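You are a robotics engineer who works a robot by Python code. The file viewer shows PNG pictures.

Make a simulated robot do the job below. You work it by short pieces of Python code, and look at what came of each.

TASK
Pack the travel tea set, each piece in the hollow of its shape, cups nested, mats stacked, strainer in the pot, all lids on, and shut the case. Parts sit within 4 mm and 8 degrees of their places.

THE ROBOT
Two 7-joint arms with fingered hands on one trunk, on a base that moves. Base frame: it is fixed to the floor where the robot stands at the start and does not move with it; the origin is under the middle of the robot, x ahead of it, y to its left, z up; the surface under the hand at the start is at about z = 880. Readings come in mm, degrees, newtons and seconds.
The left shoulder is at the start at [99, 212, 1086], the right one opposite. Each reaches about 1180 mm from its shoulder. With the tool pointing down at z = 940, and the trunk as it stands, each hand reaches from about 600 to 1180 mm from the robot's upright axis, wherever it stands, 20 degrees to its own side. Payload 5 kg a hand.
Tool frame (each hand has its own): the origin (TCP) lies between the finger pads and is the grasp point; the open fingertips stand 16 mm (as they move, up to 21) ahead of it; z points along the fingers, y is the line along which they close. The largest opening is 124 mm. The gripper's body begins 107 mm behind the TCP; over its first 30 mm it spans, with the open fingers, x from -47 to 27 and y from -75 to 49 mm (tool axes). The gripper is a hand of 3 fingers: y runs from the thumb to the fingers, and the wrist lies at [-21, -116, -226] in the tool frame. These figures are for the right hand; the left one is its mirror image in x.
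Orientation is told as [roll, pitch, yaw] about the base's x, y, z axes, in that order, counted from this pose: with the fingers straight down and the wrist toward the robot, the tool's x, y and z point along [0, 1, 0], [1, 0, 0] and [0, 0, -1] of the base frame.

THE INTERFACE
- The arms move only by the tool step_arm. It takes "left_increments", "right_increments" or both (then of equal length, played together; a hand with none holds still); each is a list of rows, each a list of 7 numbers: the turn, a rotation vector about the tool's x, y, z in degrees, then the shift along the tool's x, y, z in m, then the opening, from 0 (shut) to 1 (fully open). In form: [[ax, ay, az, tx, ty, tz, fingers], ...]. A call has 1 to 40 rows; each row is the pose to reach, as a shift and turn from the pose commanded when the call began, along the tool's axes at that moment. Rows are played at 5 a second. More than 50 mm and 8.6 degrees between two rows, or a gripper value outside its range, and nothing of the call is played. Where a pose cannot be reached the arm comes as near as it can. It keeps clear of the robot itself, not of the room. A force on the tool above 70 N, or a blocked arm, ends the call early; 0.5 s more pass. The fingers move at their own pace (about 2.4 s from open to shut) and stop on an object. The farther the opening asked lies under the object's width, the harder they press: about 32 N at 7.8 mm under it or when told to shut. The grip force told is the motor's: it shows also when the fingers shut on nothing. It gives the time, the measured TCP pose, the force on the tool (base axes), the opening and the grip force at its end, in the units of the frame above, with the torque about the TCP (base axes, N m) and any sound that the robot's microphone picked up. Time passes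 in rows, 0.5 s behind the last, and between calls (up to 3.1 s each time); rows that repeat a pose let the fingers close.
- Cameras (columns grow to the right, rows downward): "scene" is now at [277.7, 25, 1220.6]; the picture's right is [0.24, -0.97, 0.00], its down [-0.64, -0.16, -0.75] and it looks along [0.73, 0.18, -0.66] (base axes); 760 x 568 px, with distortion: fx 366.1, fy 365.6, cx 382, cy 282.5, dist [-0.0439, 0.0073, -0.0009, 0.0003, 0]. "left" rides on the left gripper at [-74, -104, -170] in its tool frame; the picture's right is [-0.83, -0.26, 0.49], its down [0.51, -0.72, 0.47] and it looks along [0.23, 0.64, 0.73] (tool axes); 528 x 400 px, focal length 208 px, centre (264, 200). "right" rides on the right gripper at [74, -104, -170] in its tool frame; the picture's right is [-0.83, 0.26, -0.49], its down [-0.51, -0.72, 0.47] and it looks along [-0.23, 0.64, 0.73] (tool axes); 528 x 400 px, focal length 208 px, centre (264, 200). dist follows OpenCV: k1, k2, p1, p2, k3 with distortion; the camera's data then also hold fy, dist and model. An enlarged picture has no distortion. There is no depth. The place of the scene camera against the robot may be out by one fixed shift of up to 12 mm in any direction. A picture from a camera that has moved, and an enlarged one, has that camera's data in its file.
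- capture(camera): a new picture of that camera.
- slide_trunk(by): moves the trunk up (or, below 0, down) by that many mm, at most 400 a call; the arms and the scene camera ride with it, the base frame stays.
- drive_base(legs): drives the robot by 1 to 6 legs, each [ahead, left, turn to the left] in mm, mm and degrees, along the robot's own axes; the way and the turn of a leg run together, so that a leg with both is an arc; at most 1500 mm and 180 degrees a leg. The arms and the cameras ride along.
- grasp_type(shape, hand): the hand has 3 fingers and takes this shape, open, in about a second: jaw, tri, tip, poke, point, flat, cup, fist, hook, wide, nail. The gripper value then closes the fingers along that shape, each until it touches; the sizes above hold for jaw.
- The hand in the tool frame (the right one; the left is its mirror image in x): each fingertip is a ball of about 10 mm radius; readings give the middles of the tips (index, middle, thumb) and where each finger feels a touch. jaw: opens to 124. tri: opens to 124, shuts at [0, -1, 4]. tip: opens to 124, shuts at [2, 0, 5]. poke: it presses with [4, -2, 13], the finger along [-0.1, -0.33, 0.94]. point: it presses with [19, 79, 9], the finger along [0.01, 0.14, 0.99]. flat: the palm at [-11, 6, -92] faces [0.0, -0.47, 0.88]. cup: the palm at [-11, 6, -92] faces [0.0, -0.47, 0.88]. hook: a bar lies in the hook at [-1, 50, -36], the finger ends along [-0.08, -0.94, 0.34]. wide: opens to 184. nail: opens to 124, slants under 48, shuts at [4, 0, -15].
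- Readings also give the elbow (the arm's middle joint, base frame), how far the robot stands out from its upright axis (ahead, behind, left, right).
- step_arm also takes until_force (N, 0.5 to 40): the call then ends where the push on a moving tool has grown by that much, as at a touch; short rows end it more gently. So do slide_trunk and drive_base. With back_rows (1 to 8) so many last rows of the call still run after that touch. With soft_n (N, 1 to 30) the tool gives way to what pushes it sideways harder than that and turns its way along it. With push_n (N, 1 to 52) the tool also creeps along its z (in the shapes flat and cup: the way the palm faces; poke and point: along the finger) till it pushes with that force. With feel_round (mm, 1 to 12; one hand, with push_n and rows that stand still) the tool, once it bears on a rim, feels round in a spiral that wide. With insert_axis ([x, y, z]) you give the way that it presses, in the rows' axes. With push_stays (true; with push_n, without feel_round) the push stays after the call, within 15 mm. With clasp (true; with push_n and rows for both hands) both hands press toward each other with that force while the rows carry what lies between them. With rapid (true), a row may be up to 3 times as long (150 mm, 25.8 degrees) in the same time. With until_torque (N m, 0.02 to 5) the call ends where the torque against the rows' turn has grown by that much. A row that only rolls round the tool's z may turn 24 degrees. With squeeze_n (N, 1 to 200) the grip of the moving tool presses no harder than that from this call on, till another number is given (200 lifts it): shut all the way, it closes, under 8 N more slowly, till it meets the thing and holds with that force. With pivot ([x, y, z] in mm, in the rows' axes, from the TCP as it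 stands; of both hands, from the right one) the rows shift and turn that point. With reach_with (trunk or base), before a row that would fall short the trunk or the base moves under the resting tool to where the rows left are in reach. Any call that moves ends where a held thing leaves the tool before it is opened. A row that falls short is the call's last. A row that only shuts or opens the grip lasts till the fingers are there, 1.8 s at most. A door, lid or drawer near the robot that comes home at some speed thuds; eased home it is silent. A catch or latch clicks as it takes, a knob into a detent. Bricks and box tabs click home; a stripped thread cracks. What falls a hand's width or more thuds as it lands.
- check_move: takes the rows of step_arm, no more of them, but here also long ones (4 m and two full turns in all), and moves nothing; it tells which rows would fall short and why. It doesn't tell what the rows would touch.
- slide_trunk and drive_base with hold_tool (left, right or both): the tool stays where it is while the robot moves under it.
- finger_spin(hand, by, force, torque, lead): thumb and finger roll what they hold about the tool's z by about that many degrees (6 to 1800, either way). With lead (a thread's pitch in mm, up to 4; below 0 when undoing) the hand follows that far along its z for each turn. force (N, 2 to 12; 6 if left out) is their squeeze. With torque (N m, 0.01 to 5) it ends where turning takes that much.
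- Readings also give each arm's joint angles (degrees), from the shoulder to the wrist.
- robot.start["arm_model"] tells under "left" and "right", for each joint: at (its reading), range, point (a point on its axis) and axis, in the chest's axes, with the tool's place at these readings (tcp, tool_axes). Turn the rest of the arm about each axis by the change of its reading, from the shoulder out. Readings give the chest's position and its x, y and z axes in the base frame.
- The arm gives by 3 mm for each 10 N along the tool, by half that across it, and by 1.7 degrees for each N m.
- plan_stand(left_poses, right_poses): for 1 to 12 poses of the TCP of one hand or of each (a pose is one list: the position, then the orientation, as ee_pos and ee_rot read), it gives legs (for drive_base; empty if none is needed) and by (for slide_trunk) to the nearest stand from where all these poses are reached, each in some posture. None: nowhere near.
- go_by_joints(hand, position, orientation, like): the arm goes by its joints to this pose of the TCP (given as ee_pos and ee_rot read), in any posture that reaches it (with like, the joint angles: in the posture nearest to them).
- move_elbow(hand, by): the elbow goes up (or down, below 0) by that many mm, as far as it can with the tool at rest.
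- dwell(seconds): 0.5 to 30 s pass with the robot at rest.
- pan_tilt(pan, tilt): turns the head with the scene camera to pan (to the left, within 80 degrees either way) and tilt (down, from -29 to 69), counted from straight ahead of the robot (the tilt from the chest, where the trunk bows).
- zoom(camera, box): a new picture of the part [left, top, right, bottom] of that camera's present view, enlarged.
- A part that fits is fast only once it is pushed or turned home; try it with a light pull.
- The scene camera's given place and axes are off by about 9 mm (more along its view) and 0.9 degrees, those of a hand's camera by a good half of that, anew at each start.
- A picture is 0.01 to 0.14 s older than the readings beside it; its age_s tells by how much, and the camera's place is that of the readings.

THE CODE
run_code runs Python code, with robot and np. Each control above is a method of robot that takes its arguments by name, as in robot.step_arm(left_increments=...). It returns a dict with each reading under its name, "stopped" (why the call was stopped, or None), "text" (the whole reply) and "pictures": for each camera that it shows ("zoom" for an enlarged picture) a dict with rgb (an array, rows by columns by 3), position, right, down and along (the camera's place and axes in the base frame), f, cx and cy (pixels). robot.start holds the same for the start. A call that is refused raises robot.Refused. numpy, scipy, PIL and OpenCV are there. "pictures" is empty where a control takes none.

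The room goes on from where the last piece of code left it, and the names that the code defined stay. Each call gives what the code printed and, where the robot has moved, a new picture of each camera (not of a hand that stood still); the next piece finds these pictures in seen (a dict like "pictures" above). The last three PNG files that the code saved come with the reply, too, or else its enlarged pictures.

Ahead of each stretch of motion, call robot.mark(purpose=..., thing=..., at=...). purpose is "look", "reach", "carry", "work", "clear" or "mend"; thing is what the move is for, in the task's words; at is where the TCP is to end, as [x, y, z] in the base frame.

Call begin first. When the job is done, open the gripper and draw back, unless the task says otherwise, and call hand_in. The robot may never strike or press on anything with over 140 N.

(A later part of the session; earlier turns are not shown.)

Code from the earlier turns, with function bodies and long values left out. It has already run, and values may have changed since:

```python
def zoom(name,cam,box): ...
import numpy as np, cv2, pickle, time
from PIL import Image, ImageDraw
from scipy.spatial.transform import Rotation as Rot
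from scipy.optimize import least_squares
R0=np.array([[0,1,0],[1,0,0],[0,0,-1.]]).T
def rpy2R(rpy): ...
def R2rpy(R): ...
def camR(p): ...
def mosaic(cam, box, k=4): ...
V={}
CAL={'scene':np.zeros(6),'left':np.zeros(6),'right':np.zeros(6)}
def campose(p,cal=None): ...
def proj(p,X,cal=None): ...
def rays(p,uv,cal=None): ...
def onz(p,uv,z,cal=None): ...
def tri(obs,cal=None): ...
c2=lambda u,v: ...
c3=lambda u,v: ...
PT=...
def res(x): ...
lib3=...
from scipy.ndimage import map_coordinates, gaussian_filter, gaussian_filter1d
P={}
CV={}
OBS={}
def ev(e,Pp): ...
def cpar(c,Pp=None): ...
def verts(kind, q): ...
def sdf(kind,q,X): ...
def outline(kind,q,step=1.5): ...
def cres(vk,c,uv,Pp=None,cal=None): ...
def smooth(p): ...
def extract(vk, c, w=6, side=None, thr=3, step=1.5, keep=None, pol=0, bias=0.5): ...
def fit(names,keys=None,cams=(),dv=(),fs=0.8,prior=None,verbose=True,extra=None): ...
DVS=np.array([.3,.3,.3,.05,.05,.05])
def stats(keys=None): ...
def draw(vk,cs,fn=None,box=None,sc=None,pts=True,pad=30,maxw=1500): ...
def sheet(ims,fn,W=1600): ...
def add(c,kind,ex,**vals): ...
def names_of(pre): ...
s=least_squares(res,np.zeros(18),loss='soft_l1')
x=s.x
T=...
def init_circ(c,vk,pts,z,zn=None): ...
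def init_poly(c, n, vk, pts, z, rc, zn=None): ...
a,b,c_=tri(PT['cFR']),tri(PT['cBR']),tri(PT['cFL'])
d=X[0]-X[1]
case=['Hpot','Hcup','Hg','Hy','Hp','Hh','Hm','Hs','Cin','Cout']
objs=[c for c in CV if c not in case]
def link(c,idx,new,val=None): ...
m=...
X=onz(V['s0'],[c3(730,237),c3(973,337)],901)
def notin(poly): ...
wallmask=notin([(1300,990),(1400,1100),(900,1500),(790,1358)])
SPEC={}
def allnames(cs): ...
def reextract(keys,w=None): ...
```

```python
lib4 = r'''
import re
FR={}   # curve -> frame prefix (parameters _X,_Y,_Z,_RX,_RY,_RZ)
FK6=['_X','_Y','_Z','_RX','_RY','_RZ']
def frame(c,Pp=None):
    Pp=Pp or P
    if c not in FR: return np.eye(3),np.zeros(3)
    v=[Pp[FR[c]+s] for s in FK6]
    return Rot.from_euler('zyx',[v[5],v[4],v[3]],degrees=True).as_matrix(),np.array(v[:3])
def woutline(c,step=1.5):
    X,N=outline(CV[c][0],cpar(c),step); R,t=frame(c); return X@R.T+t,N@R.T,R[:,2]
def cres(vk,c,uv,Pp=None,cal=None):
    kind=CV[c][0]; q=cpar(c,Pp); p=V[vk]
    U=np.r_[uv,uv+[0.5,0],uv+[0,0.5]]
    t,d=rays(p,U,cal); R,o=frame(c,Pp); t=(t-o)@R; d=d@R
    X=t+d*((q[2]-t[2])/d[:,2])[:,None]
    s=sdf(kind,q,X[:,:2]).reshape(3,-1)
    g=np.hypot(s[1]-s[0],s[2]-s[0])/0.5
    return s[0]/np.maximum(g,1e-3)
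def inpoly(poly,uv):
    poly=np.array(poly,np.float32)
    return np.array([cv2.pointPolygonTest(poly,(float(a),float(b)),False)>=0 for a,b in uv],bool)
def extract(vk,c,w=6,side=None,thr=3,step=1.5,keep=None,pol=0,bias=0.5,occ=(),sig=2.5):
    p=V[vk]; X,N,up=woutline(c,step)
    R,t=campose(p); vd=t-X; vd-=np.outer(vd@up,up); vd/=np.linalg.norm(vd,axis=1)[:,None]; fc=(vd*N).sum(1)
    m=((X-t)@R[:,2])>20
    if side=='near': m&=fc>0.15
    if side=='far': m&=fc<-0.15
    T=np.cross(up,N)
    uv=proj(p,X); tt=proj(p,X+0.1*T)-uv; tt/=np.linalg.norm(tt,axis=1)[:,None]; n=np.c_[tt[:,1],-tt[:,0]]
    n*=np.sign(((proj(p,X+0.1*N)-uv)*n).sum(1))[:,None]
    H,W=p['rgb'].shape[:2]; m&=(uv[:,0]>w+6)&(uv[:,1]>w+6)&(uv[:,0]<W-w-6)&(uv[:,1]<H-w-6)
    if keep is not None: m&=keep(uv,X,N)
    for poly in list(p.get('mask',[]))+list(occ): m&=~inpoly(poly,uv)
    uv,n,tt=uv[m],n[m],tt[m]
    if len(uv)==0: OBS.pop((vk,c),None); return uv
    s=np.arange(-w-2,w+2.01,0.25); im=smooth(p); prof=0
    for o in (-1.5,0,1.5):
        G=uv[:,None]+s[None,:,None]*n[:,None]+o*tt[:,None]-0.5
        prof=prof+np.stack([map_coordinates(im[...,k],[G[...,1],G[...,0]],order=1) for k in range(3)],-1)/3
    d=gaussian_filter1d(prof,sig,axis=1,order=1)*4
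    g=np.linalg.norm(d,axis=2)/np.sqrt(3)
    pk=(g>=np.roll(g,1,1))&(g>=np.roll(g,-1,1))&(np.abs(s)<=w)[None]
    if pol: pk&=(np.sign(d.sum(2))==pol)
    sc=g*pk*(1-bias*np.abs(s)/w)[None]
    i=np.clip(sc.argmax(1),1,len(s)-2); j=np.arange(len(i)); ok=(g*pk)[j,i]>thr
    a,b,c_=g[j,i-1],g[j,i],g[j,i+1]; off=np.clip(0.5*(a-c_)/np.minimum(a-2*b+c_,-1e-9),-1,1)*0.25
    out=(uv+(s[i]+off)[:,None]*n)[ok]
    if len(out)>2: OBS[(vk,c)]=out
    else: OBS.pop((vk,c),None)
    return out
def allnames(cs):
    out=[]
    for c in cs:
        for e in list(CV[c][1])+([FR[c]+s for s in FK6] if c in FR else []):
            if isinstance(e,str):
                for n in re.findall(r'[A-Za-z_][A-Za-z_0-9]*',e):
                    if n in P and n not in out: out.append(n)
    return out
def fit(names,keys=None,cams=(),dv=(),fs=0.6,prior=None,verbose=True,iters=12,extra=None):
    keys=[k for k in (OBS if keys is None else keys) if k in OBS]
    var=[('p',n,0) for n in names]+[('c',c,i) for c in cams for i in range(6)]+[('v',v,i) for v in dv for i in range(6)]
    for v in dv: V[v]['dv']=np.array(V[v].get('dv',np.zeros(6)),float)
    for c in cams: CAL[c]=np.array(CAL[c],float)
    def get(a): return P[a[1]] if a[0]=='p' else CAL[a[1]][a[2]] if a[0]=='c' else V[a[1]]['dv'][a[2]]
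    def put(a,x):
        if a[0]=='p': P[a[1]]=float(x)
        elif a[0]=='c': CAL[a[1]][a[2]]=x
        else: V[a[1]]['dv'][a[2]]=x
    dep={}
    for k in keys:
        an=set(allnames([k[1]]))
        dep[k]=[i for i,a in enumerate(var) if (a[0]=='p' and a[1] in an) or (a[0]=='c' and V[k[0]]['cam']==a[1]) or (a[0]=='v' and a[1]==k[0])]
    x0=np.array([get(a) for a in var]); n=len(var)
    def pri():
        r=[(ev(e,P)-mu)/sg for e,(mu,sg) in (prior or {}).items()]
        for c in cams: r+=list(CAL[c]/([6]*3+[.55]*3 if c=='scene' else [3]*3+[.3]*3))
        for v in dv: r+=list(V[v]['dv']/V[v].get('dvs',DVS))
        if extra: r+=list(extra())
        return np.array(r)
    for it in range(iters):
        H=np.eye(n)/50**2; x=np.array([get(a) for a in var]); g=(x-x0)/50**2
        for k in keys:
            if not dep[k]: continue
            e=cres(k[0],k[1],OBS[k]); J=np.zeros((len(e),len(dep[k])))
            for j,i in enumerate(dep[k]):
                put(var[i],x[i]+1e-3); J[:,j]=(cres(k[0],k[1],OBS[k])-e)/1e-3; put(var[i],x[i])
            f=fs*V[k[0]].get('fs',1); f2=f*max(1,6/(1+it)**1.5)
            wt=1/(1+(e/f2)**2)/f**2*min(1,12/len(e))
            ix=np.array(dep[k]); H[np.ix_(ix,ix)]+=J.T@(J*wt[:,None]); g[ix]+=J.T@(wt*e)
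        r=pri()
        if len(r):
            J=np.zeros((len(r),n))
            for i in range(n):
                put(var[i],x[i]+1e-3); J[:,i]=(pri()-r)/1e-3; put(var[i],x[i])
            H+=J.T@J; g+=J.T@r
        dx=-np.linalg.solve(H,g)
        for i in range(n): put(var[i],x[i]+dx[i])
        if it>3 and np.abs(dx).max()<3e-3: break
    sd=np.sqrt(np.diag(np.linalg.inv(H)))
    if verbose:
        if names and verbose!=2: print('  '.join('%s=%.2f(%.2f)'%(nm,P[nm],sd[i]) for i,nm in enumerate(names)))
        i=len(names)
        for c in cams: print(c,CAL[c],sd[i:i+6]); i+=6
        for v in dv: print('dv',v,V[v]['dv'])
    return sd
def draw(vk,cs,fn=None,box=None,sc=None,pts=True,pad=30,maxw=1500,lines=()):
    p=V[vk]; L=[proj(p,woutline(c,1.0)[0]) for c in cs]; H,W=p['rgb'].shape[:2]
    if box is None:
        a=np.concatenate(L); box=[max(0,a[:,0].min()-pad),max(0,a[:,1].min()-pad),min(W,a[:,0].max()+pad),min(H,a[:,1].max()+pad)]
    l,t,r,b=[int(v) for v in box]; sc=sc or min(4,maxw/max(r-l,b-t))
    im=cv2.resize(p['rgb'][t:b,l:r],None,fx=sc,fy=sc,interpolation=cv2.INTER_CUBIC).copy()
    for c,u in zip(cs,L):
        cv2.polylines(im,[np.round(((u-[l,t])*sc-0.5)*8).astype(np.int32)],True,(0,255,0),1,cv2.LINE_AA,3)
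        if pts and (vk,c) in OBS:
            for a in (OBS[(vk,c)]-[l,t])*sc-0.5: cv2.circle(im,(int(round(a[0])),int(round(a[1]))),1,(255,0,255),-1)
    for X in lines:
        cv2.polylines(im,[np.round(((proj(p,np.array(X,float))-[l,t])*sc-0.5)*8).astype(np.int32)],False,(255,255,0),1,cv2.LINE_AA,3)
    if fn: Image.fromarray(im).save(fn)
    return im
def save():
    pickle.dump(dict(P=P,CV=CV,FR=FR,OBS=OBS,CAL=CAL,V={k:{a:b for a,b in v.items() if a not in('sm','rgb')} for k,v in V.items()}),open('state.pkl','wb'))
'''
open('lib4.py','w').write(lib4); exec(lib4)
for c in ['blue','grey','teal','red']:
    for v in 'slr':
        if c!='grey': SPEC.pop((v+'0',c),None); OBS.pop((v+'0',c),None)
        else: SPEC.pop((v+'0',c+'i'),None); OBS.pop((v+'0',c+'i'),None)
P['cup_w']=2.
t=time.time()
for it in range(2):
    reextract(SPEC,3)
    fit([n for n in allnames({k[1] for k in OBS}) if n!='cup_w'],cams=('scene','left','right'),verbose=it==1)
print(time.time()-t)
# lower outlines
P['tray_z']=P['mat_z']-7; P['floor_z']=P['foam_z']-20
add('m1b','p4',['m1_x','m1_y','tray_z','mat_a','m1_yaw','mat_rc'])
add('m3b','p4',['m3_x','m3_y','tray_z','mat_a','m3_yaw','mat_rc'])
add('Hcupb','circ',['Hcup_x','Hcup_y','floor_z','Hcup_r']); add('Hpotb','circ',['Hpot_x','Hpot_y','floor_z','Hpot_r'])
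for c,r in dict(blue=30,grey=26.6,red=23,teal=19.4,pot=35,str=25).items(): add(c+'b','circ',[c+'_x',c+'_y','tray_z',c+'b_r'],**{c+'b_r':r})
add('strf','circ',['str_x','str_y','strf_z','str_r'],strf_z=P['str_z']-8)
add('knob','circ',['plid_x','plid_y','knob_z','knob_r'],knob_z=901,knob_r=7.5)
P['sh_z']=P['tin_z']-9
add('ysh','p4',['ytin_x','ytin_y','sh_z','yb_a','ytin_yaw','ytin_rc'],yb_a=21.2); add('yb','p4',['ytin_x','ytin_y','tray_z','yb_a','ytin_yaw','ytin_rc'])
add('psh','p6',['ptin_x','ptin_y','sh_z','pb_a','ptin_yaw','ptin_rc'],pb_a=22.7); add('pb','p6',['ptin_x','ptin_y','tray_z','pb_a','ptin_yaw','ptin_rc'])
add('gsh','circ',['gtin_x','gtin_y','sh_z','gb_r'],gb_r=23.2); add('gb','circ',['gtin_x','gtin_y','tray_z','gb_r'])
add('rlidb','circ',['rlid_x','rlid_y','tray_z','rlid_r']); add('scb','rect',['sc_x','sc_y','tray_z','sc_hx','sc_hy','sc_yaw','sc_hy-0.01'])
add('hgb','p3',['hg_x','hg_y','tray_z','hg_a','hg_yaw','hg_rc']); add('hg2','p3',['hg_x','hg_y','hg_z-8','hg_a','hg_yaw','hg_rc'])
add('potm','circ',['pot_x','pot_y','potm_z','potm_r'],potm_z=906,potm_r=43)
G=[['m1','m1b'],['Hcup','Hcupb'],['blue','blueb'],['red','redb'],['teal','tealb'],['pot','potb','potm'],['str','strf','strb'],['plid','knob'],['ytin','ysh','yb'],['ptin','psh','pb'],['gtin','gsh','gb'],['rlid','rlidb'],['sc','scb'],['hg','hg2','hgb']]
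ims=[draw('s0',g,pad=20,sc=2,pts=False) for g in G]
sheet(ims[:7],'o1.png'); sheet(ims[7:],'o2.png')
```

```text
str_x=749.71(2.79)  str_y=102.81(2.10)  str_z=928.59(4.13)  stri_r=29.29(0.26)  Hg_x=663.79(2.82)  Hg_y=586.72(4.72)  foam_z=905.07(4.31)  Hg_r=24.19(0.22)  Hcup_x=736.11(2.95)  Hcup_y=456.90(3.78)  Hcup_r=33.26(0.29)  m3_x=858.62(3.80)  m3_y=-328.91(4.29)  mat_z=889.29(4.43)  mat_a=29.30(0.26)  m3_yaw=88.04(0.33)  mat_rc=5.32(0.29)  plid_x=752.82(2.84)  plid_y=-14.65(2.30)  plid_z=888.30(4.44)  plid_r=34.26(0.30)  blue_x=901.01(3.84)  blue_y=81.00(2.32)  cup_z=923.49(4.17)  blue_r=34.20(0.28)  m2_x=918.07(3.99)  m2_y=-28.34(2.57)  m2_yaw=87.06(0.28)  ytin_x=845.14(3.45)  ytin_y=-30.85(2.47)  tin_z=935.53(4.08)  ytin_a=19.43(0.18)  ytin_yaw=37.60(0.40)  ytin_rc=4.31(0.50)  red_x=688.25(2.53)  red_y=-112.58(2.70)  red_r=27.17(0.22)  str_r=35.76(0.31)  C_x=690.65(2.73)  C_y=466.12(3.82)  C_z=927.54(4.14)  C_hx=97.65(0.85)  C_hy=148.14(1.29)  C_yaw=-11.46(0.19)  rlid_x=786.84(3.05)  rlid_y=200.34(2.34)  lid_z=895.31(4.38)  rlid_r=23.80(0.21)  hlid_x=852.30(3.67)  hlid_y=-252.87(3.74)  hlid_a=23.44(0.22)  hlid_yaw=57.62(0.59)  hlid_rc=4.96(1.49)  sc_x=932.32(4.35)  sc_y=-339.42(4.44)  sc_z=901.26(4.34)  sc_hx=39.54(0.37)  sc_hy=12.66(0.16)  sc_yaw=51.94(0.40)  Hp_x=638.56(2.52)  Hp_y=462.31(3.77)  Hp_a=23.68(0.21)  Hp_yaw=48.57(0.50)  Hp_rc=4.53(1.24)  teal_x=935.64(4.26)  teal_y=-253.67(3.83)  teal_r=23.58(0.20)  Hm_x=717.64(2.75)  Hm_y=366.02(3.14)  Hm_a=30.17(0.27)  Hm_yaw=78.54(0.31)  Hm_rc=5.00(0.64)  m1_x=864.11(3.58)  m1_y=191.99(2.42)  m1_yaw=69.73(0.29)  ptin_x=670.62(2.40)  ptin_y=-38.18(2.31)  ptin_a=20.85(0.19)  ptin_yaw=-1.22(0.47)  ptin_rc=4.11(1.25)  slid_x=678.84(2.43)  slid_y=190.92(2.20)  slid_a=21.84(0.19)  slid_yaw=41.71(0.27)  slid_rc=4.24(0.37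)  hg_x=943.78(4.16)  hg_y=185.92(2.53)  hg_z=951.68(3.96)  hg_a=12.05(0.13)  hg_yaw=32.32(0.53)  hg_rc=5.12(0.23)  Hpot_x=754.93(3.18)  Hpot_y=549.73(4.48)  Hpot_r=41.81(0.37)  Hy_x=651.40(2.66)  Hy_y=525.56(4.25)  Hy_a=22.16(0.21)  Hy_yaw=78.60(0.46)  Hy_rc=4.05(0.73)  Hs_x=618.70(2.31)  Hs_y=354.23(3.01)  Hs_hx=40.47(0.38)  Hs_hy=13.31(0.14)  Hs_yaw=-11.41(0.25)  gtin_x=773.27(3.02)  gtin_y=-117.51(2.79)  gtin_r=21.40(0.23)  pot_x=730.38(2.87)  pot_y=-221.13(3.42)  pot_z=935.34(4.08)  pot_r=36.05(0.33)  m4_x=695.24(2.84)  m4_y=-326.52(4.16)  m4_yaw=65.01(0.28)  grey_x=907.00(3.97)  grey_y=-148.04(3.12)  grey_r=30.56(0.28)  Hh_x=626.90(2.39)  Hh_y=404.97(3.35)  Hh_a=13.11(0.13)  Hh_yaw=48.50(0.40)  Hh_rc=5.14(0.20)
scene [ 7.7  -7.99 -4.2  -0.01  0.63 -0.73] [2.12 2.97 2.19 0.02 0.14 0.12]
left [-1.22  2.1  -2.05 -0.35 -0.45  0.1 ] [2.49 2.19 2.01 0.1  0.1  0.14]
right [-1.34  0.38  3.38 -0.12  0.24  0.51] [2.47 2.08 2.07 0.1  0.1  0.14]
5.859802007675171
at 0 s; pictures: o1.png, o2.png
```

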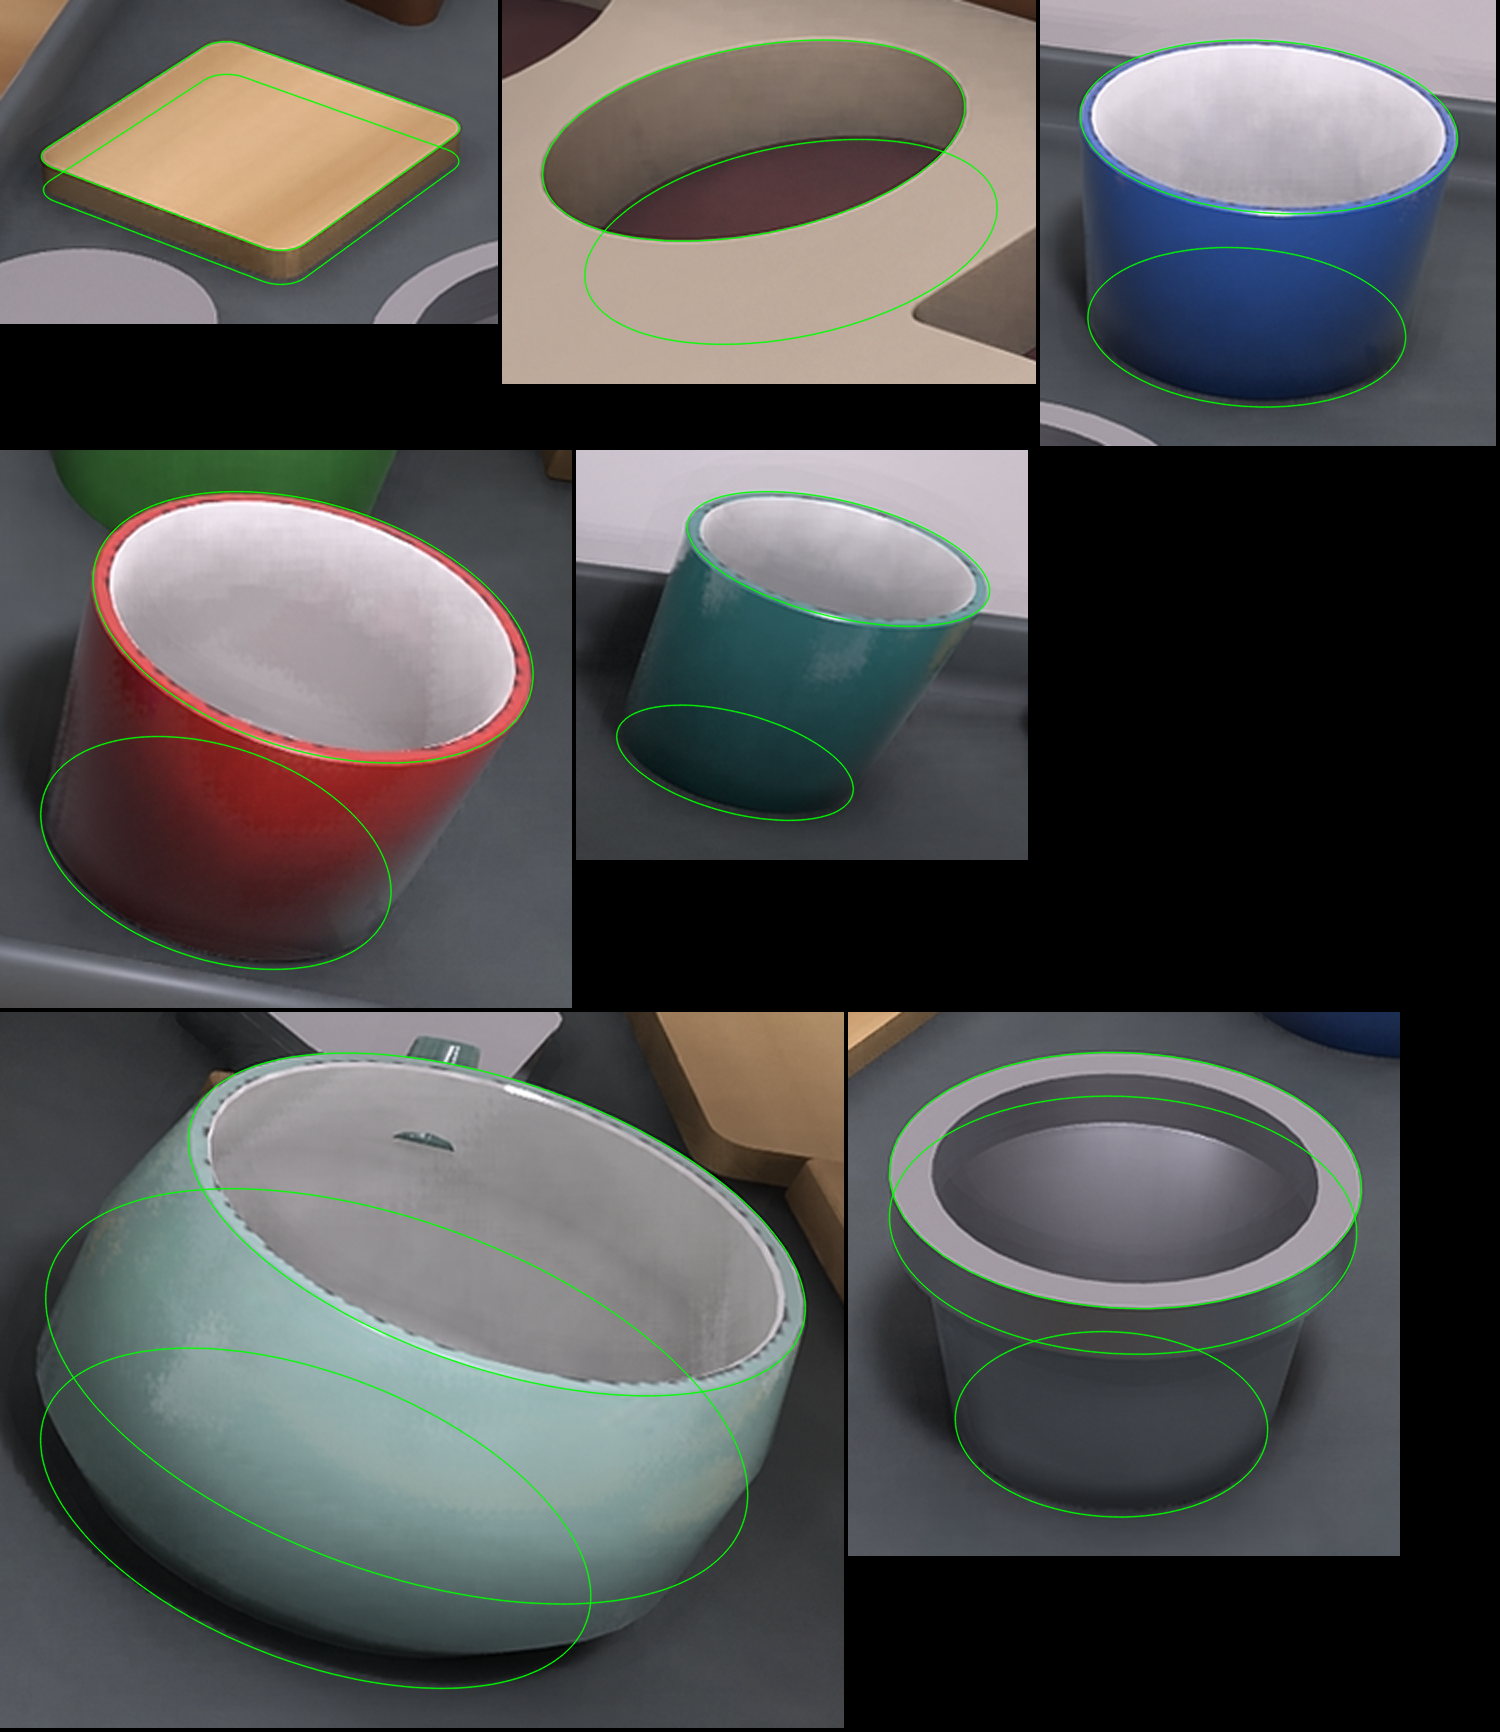

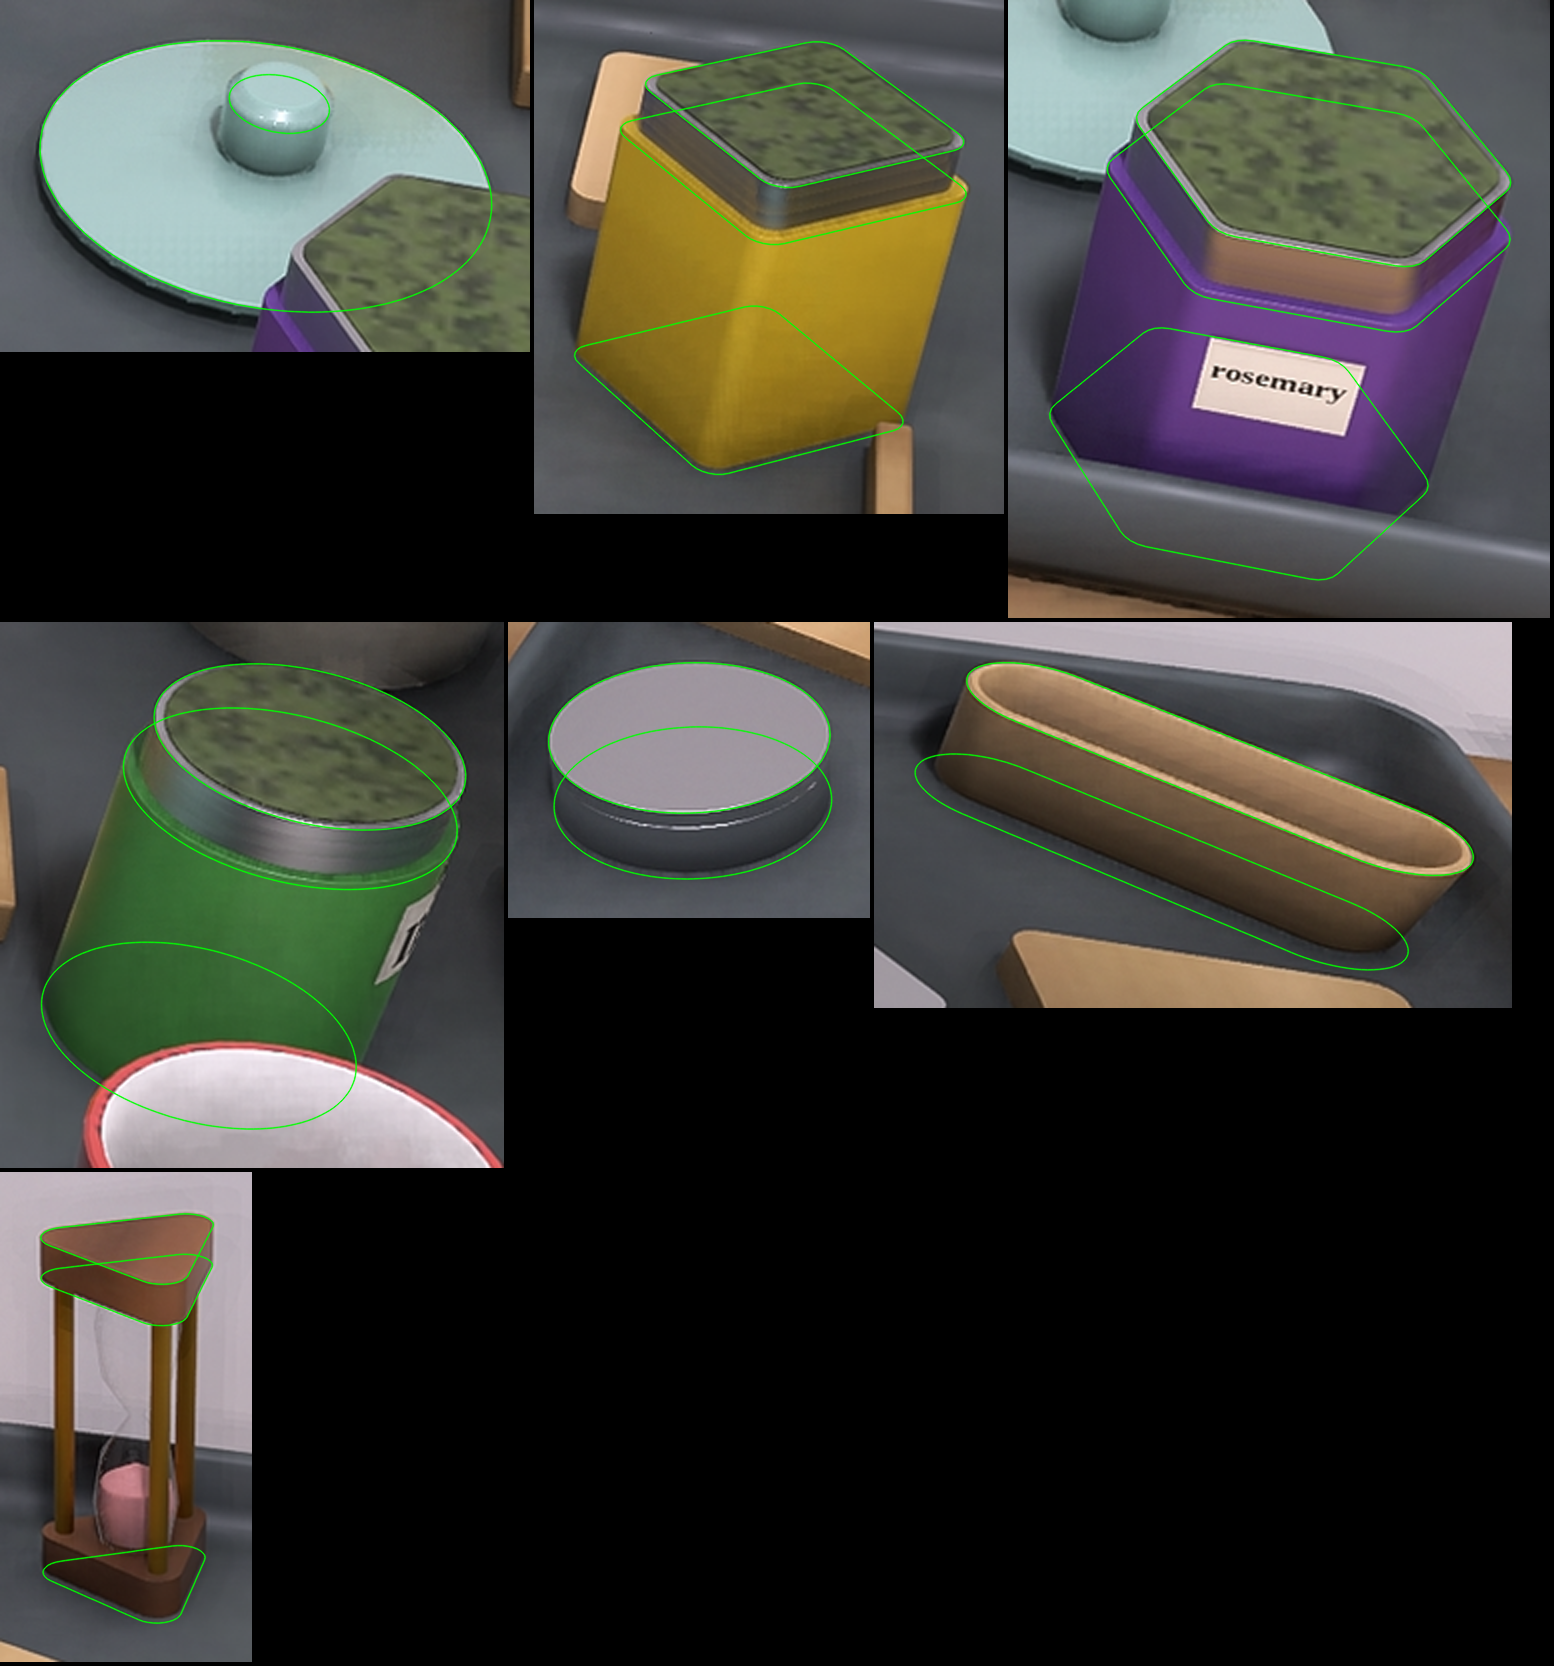

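```python
P['tray_z']=P['mat_z']-6; P['floor_z']=P['foam_z']-19.6
add('scb','rect',['sc_x','sc_y','tray_z','sc_hx-sc_t','sc_hy-sc_t','sc_yaw','sc_hy-sc_t-0.01'],sc_t=2)
P['sh_z']=P['tin_z']-8
ks=[]
for c in ['m1b','yb','hgb','blueb','redb','tealb','greyb','strb','scb','rlidb','gb','strf','hg2']:
    for v in ['s0','r0']:
        extract(v,c,w=4,side='near',thr=1.2); ks.append((v,c))
for c in ['Hcupb','Hpotb']:
    extract('s0',c,w=4,side='far',thr=2,keep=lambda uv,X,N:sdf('circ',cpar(c[:-1]),onz(V['s0'],uv,P['foam_z'])[:,:2])<-2); ks.append(('s0',c))
add('poti','circ',['pot_x','pot_y','pot_z','poti_r'],poti_r=33.5)
for v in ['s0','r0']: extract(v,'poti',w=4,pol=-1); ks.append((v,'poti'))
fit(['tray_z','floor_z','yb_a','blueb_r','redb_r','tealb_r','greyb_r','strb_r','sc_t','gb_r','strf_z','poti_r'],ks); stats(ks)
for k in ks: OBS.pop(k,None)
print('tray rim top (z guess 900)')
for n,o in {'FLrimtop':{'s0':c2(68,716),'l0':(925,1135)},'BLrimtop':{'s0':c2(395,248),'l0':(582,675),'r0':(510,108)},
            'lidTRout':{'s0':(1400,248),'l0':(430,549)},'lidTRin':{'s0':(1276,270),'l0':(424,640)},'lidTRfront':{'s0':(1297,238),'l0':(443,614)},
            'lidBRout':{'s0':(1415,955),'l0':(627,948)},'lidBRin':{'s0':(1309,961),'l0':(604,943)},'hinge':PT['hinge'],'spout':{'s0':c3(655,416),'r0':(1221,823)},
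            'st1n':PT['st1n'],'st1f':PT['st1f'],'st7n':PT['st7n'],'knob':PT['knob']}.items():
    X=tri(o); print(n,X,[ (proj(V[k],X)[0]-uv).round(1).tolist() for k,uv in o.items()])
print('wall foot',onz(V['s0'],[c2(150,229),c2(330,252),c3(1000,283),c3(1150,302)],879))
print(onz(V['l0'],[(300,835),(560,680)],879),onz(V['r0'],[(420,25),(700,190),(1250,545)],879))
print('front rim top',onz(V['s0'],[c2(200,755),c2(800,868),c3(600,815),c3(1250,945)],899))
print('back rim top',onz(V['s0'],[c2(580,262),c2(1200,345),c3(450,190),c3(850,240)],899))
print('left rim top',onz(V['s0'],[c2(150,585),c2(330,320)],899),'right rim top',onz(V['s0'],[c3(1050,385),c3(1300,720)],899))
print('table front',onz(robot.start['pictures']['scene']|{'cam':'scene'},[(200,420),(400,480),(600,535)],879))
```

```text
tray_z=883.56(0.04)  floor_z=885.90(0.05)  yb_a=21.18(0.07)  blueb_r=30.01(0.09)  redb_r=23.34(0.07)  tealb_r=19.46(0.10)  greyb_r=26.22(0.10)  strb_r=25.07(0.07)  sc_t=3.13(0.11)  gb_r=23.08(0.06)  strf_z=919.58(0.07)  poti_r=33.78(0.05)
('s0', 'm1b') 73 med 0.05 mad 0.10 | ('r0', 'm1b') 72 med -0.11 mad 0.12 | ('s0', 'yb') 53 med 0.09 mad 0.13 | ('r0', 'yb') 53 med -0.08 mad 0.12 | ('s0', 'hgb') 42 med 0.10 mad 0.11 | ('r0', 'hgb') 41 med -0.20 mad 0.20 | ('s0', 'blueb') 54 med -0.05 mad 0.28 | ('r0', 'blueb') 53 med -0.08 mad 0.21 | ('s0', 'redb') 42 med 0.24 mad 0.33 | ('r0', 'redb') 37 med -2.51 mad 2.51 | ('s0', 'tealb') 36 med -0.09 mad 0.31 | ('r0', 'tealb') 35 med 0.06 mad 0.10 | ('s0', 'greyb') 49 med 0.24 mad 0.52 | ('r0', 'greyb') 45 med -0.09 mad 0.61 | ('s0', 'strb') 45 med 0.77 mad 0.77 | ('r0', 'strb') 40 med -0.28 mad 0.31 | ('s0', 'scb') 55 med 0.03 mad 0.06 | ('r0', 'scb') 42 med -0.17 mad 0.18 | ('s0', 'rlidb') 43 med -0.01 mad 0.08 | ('r0', 'rlidb') 43 med -0.40 mad 0.41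 | ('s0', 'gb') 26 med 0.18 mad 0.52 | ('r0', 'gb') 40 med -0.13 mad 0.18 | ('s0', 'strf') 61 med 0.01 mad 0.09 | ('r0', 'strf') 47 med 0.03 mad 0.26 | ('s0', 'hg2') 42 med -0.46 mad 0.77 | ('r0', 'hg2') 41 med -0.09 mad 0.48 | ('s0', 'Hcupb') 43 med -0.05 mad 0.08 | ('s0', 'Hpotb') 58 med 0.04 mad 0.06 | ('s0', 'poti') 97 med 0.11 mad 0.27 | ('r0', 'poti') 111 med -0.06 mad 0.25 | 
tray rim top (z guess 900)
FLrimtop [642.88 229.12 902.59] [[-2.6, 1.4], [0.5, -1.9]]
BLrimtop [958.94 229.27 902.82] [[-7.5, -0.6], [3.1, -0.1], [5.2, -0.2]]
lidTRout [ 845.62  275.9  1128.15] [[-0.6, 0.6], [0.1, -0.7]]
lidTRin [ 804.29  294.7  1127.99] [[-2.3, 2.0], [0.5, -2.3]]
lidTRfront [ 799.74  284.59 1136.78] [[-1.8, 1.6], [0.4, -1.9]]
lidBRout [776.34 280.52 932.72] [[-38.3, 19.6], [10.0, -27.9]]
lidBRin [769.74 299.65 938.77] [[2.4, -1.4], [-0.5, 1.8]]
hinge [775.01 346.15 928.84] [[0.3, -0.2], [-0.1, 0.2]]
spout [ 778.61 -229.39  931.16] [[1.4, 0.3], [-0.5, -0.5]]
st1n [788.96 -55.84 888.77] [[1.1, -2.8], [-1.7, 2.1], [0.7, 1.3]]
st1f [825.51 -55.53 891.06] [[0.3, -0.0], [-0.2, -0.0], [-0.2, 0.0]]
st7n [ 790.11 -313.3   888.47] [[-2.0, -0.4], [0.7, 0.7]]
knob [752.68 -14.72 902.92] [[2.0, 0.1], [0.2, 1.1], [-0.4, -1.3]]
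wall foot [[ 996.99  351.19  879.  ]
 [ 997.    267.42  879.  ]
 [ 993.21 -419.95  879.  ]
 [ 993.39 -468.9   879.  ]]
[[995.99 438.09 879.  ]
 [989.26 240.27 879.  ]] [[ 994.07  305.19  879.  ]
 [ 994.84  157.79  879.  ]
 [ 974.95 -204.21  879.  ]]
front rim top [[ 641.3   188.54  899.  ]
 [ 639.35   20.63  899.  ]
 [ 644.76 -198.57  899.  ]
 [ 640.18 -335.1   899.  ]]
back rim top [[ 975.7   152.24  899.  ]
 [ 971.39  -92.69  899.  ]
 [ 970.7  -218.54  899.  ]
 [ 971.1  -353.34  899.  ]]
left rim top [[714.5  233.36 899.  ]
 [899.07 234.57 899.  ]] right rim top [[ 885.81 -385.63  899.  ]
 [ 728.48 -384.9   899.  ]]
table front [[ 419.52  235.77  879.  ]
 [ 414.19   28.49  879.  ]
 [ 413.64 -139.27  879.  ]]
at 0 s; pictures: none, as the robot has not moved
```

```python
lib5 = r'''
from scipy.spatial.transform import Slerp
ST={'r':robot.start} if 'ST' not in globals() else ST
def meas(h,r=None):
    r=r or ST['r']; return np.array(r[h+'_ee_pos'],float),rpy2R(r[h+'_ee_rot'])
if 'CMD' not in globals(): CMD={h:[meas(h)[0],rpy2R([0,0,0]),1.0] for h in ('left','right')}
def Rz(a): return Rot.from_euler('z',a,degrees=True).as_matrix()
def ori(yaw,pitch=0,roll=0):
    # pitch>0: fingers lean away from the wrist (body tips back to the thumb side); roll>0: body tips to the hand's left (seen from the wrist)
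    return Rz(yaw)@Rot.from_euler('xy',[-roll,-pitch],degrees=True).as_matrix()@R0
def row(h,p,R,g):
    p0,Rc,_=CMD[h]
    return list(Rot.from_matrix(Rc.T@R).as_rotvec(degrees=True))+list(Rc.T@(np.array(p,float)-p0)/1000)+[float(np.clip(g,0,1))]
def chk(h,poses):
    return robot.check_move(**{h+'_increments':[row(h,p,R,1) for p,R in poses]})
'''
open('lib5.py','w').write(lib5); exec(lib5)
print(ori(0,20)[:,2], ori(0,0,20)[:,2])
r=chk('left',[([750,100,1000],ori(0)),([750,100,930],ori(0))]); print(r)
r=chk('left',[([750,100,1000],ori(-30)),([930,-340,1000],ori(-38)),([930,-340,900],ori(-38))]); print(r['text'])
r=chk('right',[([750,100,1000],ori(30)),([620,354,1000],ori(78)),([620,354,930],ori(78))]); print(r['text'])
```

```text
[ 0.34  0.   -0.94] [ 0.   -0.34 -0.94]
{'stopped': None, 'text': 'every row is in reach\nleft fingertips at the last pose, as now bent (base frame): [[822.0, 91.0, 926.0], [822.0, 116.0, 925.0], [679.0, 100.0, 928.0]]', 'every row is in reach': '', 'left fingertips at the last pose, as now bent (base frame)': [[822.0, 91.0, 926.0], [822.0, 116.0, 925.0], [679.0, 100.0, 928.0]], 'pictures': {}}
left hand would fall short: row 2, 3 (row 2: the arm would meet the other arm; short by 82.0 mm and 2.0 degrees; another posture of the arm reaches the last pose; with reach_with the robot looks for a place from which the rows are in reach)
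left fingertips at the last pose, as now bent (base frame): [[981.0, -391.0, 896.0], [997.0, -371.0, 895.0], [874.0, -296.0, 898.0]]
every row is in reach
right fingertips at the last pose, as now bent (base frame): [[627.0, 425.0, 927.0], [651.0, 421.0, 926.0], [606.0, 283.0, 929.0]]
at 0 s; pictures: scene
```

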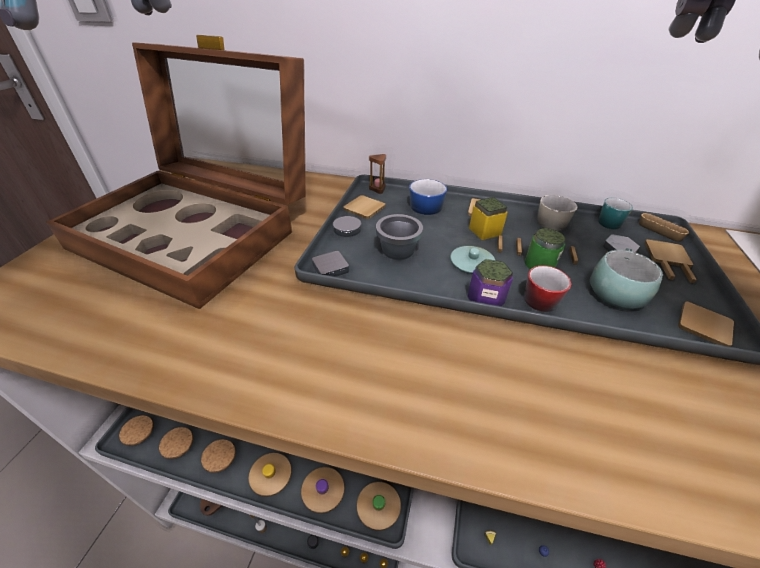

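```python
lib6 = r'''
AM=robot.start['arm_model']
def fk(h,q,r=None,full=False):
    r=r or ST['r']; m=AM[h]; R=np.eye(3); t=np.zeros(3); pts=[]; axs=[]
    for i in range(7):
        a=np.array(m['axis'][i]); a=a/np.linalg.norm(a); p=np.array(m['point'][i])
        pts.append(R@p+t); axs.append(R@a)
        Ri=Rot.from_rotvec(a*np.radians(q[i]-m['at'][i])).as_matrix()
        t=R@(p-Ri@p)+t; R=R@Ri
    C=np.array(r['chest axes']).T; c=np.array(r['chest position'])
    p=C@(R@np.array(m['tcp'])+t)+c; Rt=C@R@np.array(m['tool_axes']).T
    if full: return p,Rt,np.array(pts)@C.T+c,np.array(axs)@C.T
    return p,Rt
def ik(h,p,R,q0=None,r=None,n=80):
    r=r or ST['r']; q=np.array(r[h+'_joint angles'] if q0 is None else q0,float); rg=np.array(AM[h]['range']); mid=rg.mean(1); hw=(rg[:,1]-rg[:,0])/2
    for it in range(n):
        pp,RR,pts,axs=fk(h,q,r,True)
        e=np.r_[(np.array(p)-pp)/200,Rot.from_matrix(R@RR.T).as_rotvec()]
        J=np.r_[np.cross(axs,pp-pts).T/200,axs.T]
        s=(q-mid)/hw; z=-0.15*s**7
        free=np.ones(7)
        for k in range(2):
            Jf=J*free; Jp=Jf.T@np.linalg.inv(Jf@Jf.T+1e-3*np.eye(6))
            dq=Jp@e+((np.eye(7)-Jp@Jf)@z)*free*(it<n-10)
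            free=free*~(((q>=rg[:,1])&(dq>0))|((q<=rg[:,0])&(dq<0)))
        dq*=min(1,0.3/np.abs(dq).max()); q=np.clip(q+np.degrees(dq),rg[:,0],rg[:,1])
    pp,RR,pts,axs=fk(h,q,r,True)
    return q,np.linalg.norm(pp-p),np.degrees(Rot.from_matrix(R@RR.T).magnitude()),pts
'''
open('lib6.py','w').write(lib6); exec(lib6)
print(fk('left',robot.start['left_joint angles']))
locs=dict(Hpot=(755,550,930),Hg=(664,587,935),Hcup=(736,457,925),Hm=(718,366,920),Hs=(619,354,930),Hh=(627,405,950),hg=(944,186,945),slid=(679,191,900),m2=(918,-28,900),ptin=(670,-38,930),pot=(730,-221,920),m4=(695,-327,900),sc=(932,-339,900))
for h in ('left','right'):
    for n,p in locs.items():
        s=''; 
        for sg in (-1,1):
            q=None; o=[]
            for y in range(0,sg*135,sg*15):
                q,e,a,pts=ik(h,p,ori(y),q,n=50)
                mg=np.min(np.minimum(q-np.array(AM[h]['range'])[:,0],np.array(AM[h]['range'])[:,1]-q))
                o.append(('%3d'%mg if e<1 and a<0.5 else '  -'))
            s=''.join(o[::-1][:-1]) if sg<0 else s+' |'+o[0]+'|'+''.join(o[1:])
        print(h[0],'%-5s'%n,s)
```

```text
(array([ 613.1 ,  363.55, 1207.06]), array([[-0.,  1., -0.],
       [ 1.,  0.,  0.],
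       [ 0., -0., -1.]]))
l Hpot    3  9 15 21 28 35 41 44 | 42| 37 30 23 16 10  6  3  1
l Hg      3  8 13 20 30 40 46 41 | 36| 33 31 25 14  6  2  0  0
l Hcup    9 14 20 27 34 40 42 37 | 34| 32 25 18 12  8  4  2  1
l Hm     14 20 26 32 39 37 33 29 | 26| 24 21 15 10  7  4  3  3
l Hs     16 21 28 32 27 23 18 15 | 12| 10 10 10  5  2  0  0  0
l Hh     12 17 23 31 33 28 23 19 | 16| 14 13 11  5  0  0  0  0
l hg      - 14 23 31 37 42 42 39 | 32| 28 24 20 17 13  9  5  0
l slid   24 30 37 32 28 23 19 17 | 15| 15 16 13 10  8  8  2  0
l m2     15 25 33 40 44 46 45 39 | 30| 26 23 19 16 12  7  1  -
l ptin   30 36 38 33 28 25 23 22 | 22| 20 16 14 12 12  5  0  0
l pot    29 32 35 37 38 38 36 32 | 23| 22 18 15 12  9  6  4  -
l m4     19 22 25 27 27 26 24 21 | 18| 14  9  5  1  -  -  -  -
l sc      -  -  -  -  7 10 10  8 |  4|  -  -  -  -  -  -  -  -
r Hpot    -  -  -  -  -  -  -  - |  -|  -  -  -  -  -  -  -  -
r Hg      -  -  -  -  -  -  -  - |  -|  -  -  -  -  -  -  -  -
r Hcup    -  -  -  -  -  -  -  - |  0|  4  7  9 10  9  6  2  -
r Hm      -  -  -  -  -  0  4  9 | 13| 16 19 21 22 21 19 16 12
r Hs      -  -  -  -  0  2  6 10 | 14| 18 21 23 25 25 24 22 19
r Hh      -  -  -  -  -  -  0  4 |  8| 12 15 17 19 19 18 16 12
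r hg      -  -  -  -  2 11 17 21 | 24| 27 28 28 26 22 15  -  -
r slid    -  0  6 12 13 15 18 21 | 23| 32 34 35 38 42 41 38 34
r m2      0  4  9 13 16 20 23 28 | 32| 41 46 47 45 39 32 24 15
r ptin    -  0  6 11 11 13 16 19 | 18| 18 20 22 26 31 36 34 28
r pot     0  7  7  8 11 14 19 23 | 23| 25 28 32 37 40 33 26 20
r m4      2  4  5  7 10 14 19 19 | 20| 23 27 31 36 37 30 23 18
r sc      4  8 12 15 19 24 29 35 | 40| 45 45 42 36 28 19  9  -
at 0 s; pictures: none, as the robot has not moved
```

```python
lib7 = r'''
LOG=[] if 'LOG' not in globals() else LOG
def rep(r,h):
    s='t=%.1f stop=%s | %s pos %s rot %s F %s T %s w %.1f gf %.1f'%(r['time'],r['stopped'],h,np.array(r[h+'_ee_pos']),np.array(r[h+'_ee_rot']),np.array(r[h+'_ft_force']),np.array(r[h+'_wrist_torque']),r[h+'_gripper_width'],r[h+'_grasp_force'])
    print(s)
    known=('time','left_ee','right_ee','left_ft','right_ft','left_wrist','right_wrist','left_gr','right_gr','left_shape','right_shape','left_joint','right_joint','left_elbow','right_elbow','trunk travel','robot x','stands out','chest','head pan',('left' if h=='right' else 'right')+'_fingertips')
    for l in r['text'].split('\n'):
        if not l.startswith(known): print('   ',l)
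def path(h,wps,v=45,w=8,blend=40,ease=2.0,start=None):
    # wps: (p,R,g[,blend]); returns poses, corners blended
    p0,Rc,g0=start or CMD[h]
    Ps=[np.array(p0,float)]+[np.array(a[0],float) for a in wps]; Rs=[Rc]+[a[1] for a in wps]; Gs=[g0]+[a[2] for a in wps]
    n=len(Ps)-1; L=[max(np.linalg.norm(Ps[i+1]-Ps[i]),1e-3) for i in range(n)]
    sl=[Slerp([0,1],Rot.from_matrix([Rs[i],Rs[i+1]])) for i in range(n)]
    def at(i,t): return Ps[i]+(Ps[i+1]-Ps[i])*t, sl[i](t)
    bl=[0]+[(wps[i][3] if len(wps[i])>3 else blend) for i in range(n-1)]+[0]
    fin=[min(bl[i]/L[i],0.5 if i<n-1 else 0.9) for i in range(n)]; fout=[min(bl[i+1]/L[i],0.5 if i>0 else 0.9) for i in range(n)]
    D=[]
    for i in range(n):
        for t in np.linspace(fin[i],1-fout[i],30): D.append((*at(i,t),Gs[i+1]))
        if i<n-1 and bl[i+1]>0:
            for t in np.linspace(0,1,22)[1:-1]:
                a,ra=at(i,1-fout[i]*(1-t)); b,rb=at(i+1,fin[i+1]*t)
                D.append((a+(b-a)*t,ra*Rot.from_rotvec((ra.inv()*rb).as_rotvec()*t),Gs[i+1] if t<0.5 else Gs[i+2]))
    c=np.r_[0,np.cumsum([max(np.linalg.norm(D[i+1][0]-D[i][0])/v,np.degrees((D[i][1].inv()*D[i+1][1]).magnitude())/w,1e-9) for i in range(len(D)-1)])]
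    T=c[-1]+ease if c[-1]>ease else 2*np.sqrt(c[-1]*ease)
    N=max(1,int(np.ceil(T))); ta=min(ease,T/2); out=[]
    for k in range(1,N+1):
        t=k/N*T
        s=(t*t/2/ease if t<ta else c[-1]-(T-t)**2/2/ease if t>T-ta else t-ease/2) if ease else t
        j=min(max(np.searchsorted(c,s)-1,0),len(D)-2); f=np.clip((s-c[j])/(c[j+1]-c[j]),0,1)
        out.append((D[j][0]+(D[j+1][0]-D[j][0])*f,(D[j][1]*Rot.from_rotvec((D[j][1].inv()*D[j+1][1]).as_rotvec()*f)).as_matrix(),D[j+1][2]))
    out[-1]=(Ps[-1],Rs[-1],Gs[-1])
    return out
def play(poses,quiet=False,**kw):
    # poses: {hand: [(p,R,g)]}
    n=max(len(v) for v in poses.values()); assert n<=40,n
    args={h+'_increments':[row(h,*a) for a in v+[v[-1]]*(n-len(v))] for h,v in poses.items()}
    r=robot.step_arm(**args,**kw); ST['r']=r; LOG.append({a:b for a,b in r.items() if a!='pictures'})
    for h,v in poses.items():
        CMD[h]=[np.array(v[-1][0],float),v[-1][1],v[-1][2]]
        if r['stopped'] or 'push_n' in kw or 'soft_n' in kw: CMD[h][0]=meas(h)[0]
        if not quiet:
            rep(r,h); p,R=meas(h); print('    off cmd',p-CMD[h][0],Rot.from_matrix(R@CMD[h][1].T).as_rotvec(degrees=True))
    return r
def test(h,ps):
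    t=robot.check_move(**{h+'_increments':[row(h,*a) for a in ps]})['text'].split('\n')[0]; print(len(ps),'rows:',t); return t.startswith('every')
def snap(name,cam,box=None,k=4,around=None,pad=15):
    if around is not None:
        p=dict(robot.capture(camera=cam)['pictures'][cam],cam=cam); u=proj(p,np.array(around,float))
        if cam=='scene':
            x=(u-[p['cx'],p['cy']])/p['f']; r2=(x**2).sum(1)[:,None]; u=x*(1-0.0439*r2+0.0073*r2**2)*p['f']+[p['cx'],p['cy']]
        H,W=p['rgb'].shape[:2]
        box=[max(0,u[:,0].min()-pad),max(0,u[:,1].min()-pad),min(W,u[:,0].max()+pad),min(H,u[:,1].max()+pad)]
    if box is None: box=[0,0,760,568] if cam=='scene' else [0,0,528,400]
    V[name]=mosaic(cam,box,k); V[name]['rd']=LOG[-1] if LOG else None
    cv2.imwrite('v_'+name+'.jpg',V[name]['rgb'][...,::-1],[1,95])
    return V[name]
def show(name,fn,maxw=1600,box=None):
    im=V[name]['rgb']
    if box: im=im[box[1]:box[3],box[0]:box[2]]
    s=min(1,maxw/max(im.shape[:2])); Image.fromarray(cv2.resize(im,None,fx=s,fy=s,interpolation=cv2.INTER_AREA)).save(fn); print(fn,'scale',s)
def tips(h,r=None):
    r=r or ST['r']; p,R=meas(h,r); return np.array(r[h+'_fingertips'][:3],float)@R.T+p
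def tcp_for(h,c,R,ox=4,oy=0): return np.array(c,float)+R@np.array([ox if h=='right' else -ox,-oy,0])
'''
open('lib7.py','w').write(lib7); exec(lib7)
R=ori(P['hlid_yaw']); p=tcp_for('right',[P['hlid_x'],P['hlid_y'],940],R)
ps=path('right',[(p+[0,0,45],R,60/124),(p,R,60/124)])
if test('right',ps):
    robot.mark(purpose='reach',thing='hexagonal tin lid',at=list(p))
    r=play({'right':ps}); print(r['text'])
```

```text
11 rows: every row is in reach
t=2.7 stop=None | right pos [ 851.4 -251.   939.9] rot [-0.1  0.  57.8] F [-0.4  0.4 -0.3] T [0.01 0.   0.  ] w 59.8 gf 0.0
    right_fingertips: [[8.8, 39.5, 5.1], [-15.2, 38.8, 5.0], [-0.2, -41.0, 3.8]]
    right joints allow a turn about the tool's z of: [210.0, -130.0]
    off cmd [ 2.48 -0.27 -0.1 ] [-0.05 -0.08  0.18]
time: 2.7
left_ee_pos: [614.1, 362.8, 1207.7]
left_ee_rot: [0.0, -0.1, 0.1]
left_ft_force: [0.1, -0.1, -0.7]
left_wrist_torque: [0.0, 0.0, 0.03]
left_gripper_width: 123.9
left_grasp_force: 0.0
left_shape: jaw
left_fingertips: [[-9.0, 71.2, 4.5], [16.5, 71.7, 5.6], [-0.4, -71.5, 2.4]]
left_joint angles: [120.3, 61.3, -31.3, 114.9, 79.6, -115.1, 41.2]
left_elbow: [349.6, 620.4, 1091.5]
right_ee_pos: [851.4, -251.0, 939.9]
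right_ee_rot: [-0.1, 0.0, 57.8]
right_ft_force: [-0.4, 0.4, -0.3]
right_wrist_torque: [0.01, 0.0, 0.0]
right_gripper_width: 59.8
right_grasp_force: 0.0
right_shape: jaw
right_fingertips: [[8.8, 39.5, 5.1], [-15.2, 38.8, 5.0], [-0.2, -41.0, 3.8]]
right_joint angles: [108.2, 46.8, -51.8, 85.1, 90.5, -79.6, -25.0]
right_elbow: [438.8, -541.8, 998.0]
right joints allow a turn about the tool's z of: [210.0, -130.0]
trunk travel left (down, up): [-275.0, 288.0]
robot x, y, heading: [-0.3, 1.5, -0.1]
stands out: [918.0, 297.0, 718.0, 636.0]
chest position: [82.3, 0.6, 1097.8]
chest axes: [[0.8073, 0.0, -0.5902], [0.0, 1.0, -0.0001], [0.5902, 0.0001, 0.8073]]
head pan, tilt: [14.1, 41.1]
at 3 s; pictures: scene, right
```

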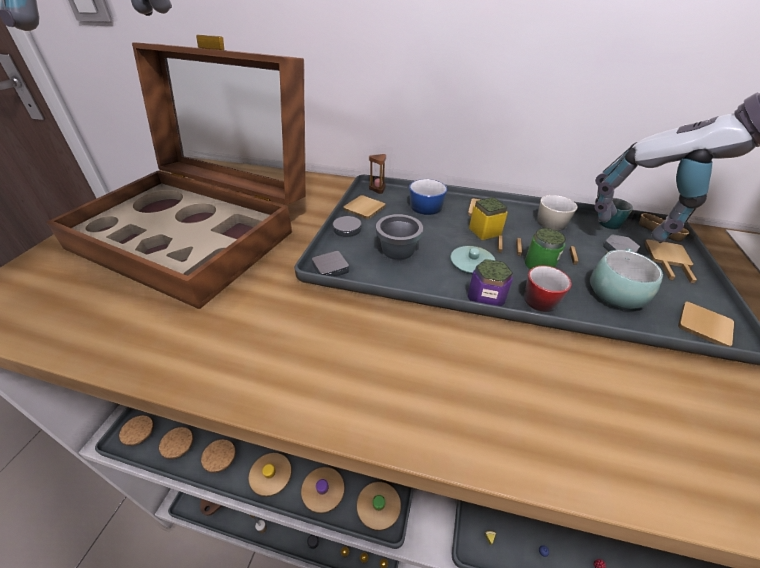

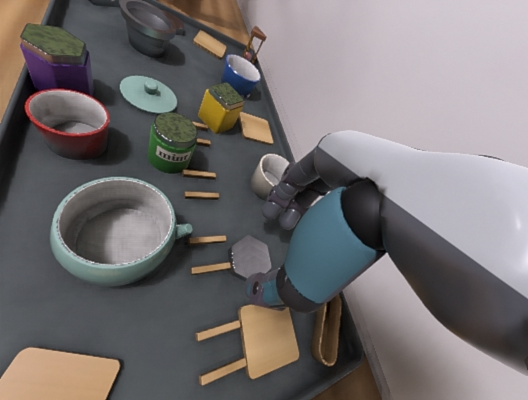

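```python
snap('r1','right',[0,0,400,400],4); snap('s1','scene',[570,80,760,290],5)
show('r1','o1.png'); show('s1','o2.png')
print(V['s1']['position'],V['s0']['position'],V['r1']['position'])
snap('l1','left',[400,0,528,200],4); show('l1','o3.png')
```

```text
o1.png scale 1
o2.png scale 1
[ 278.    25.1 1220.7] [ 277.7   25.  1220.6] [ 732.5 -300.  1109.7]
o3.png scale 1
at 3 s; pictures: o1.png, o2.png, o3.png
```

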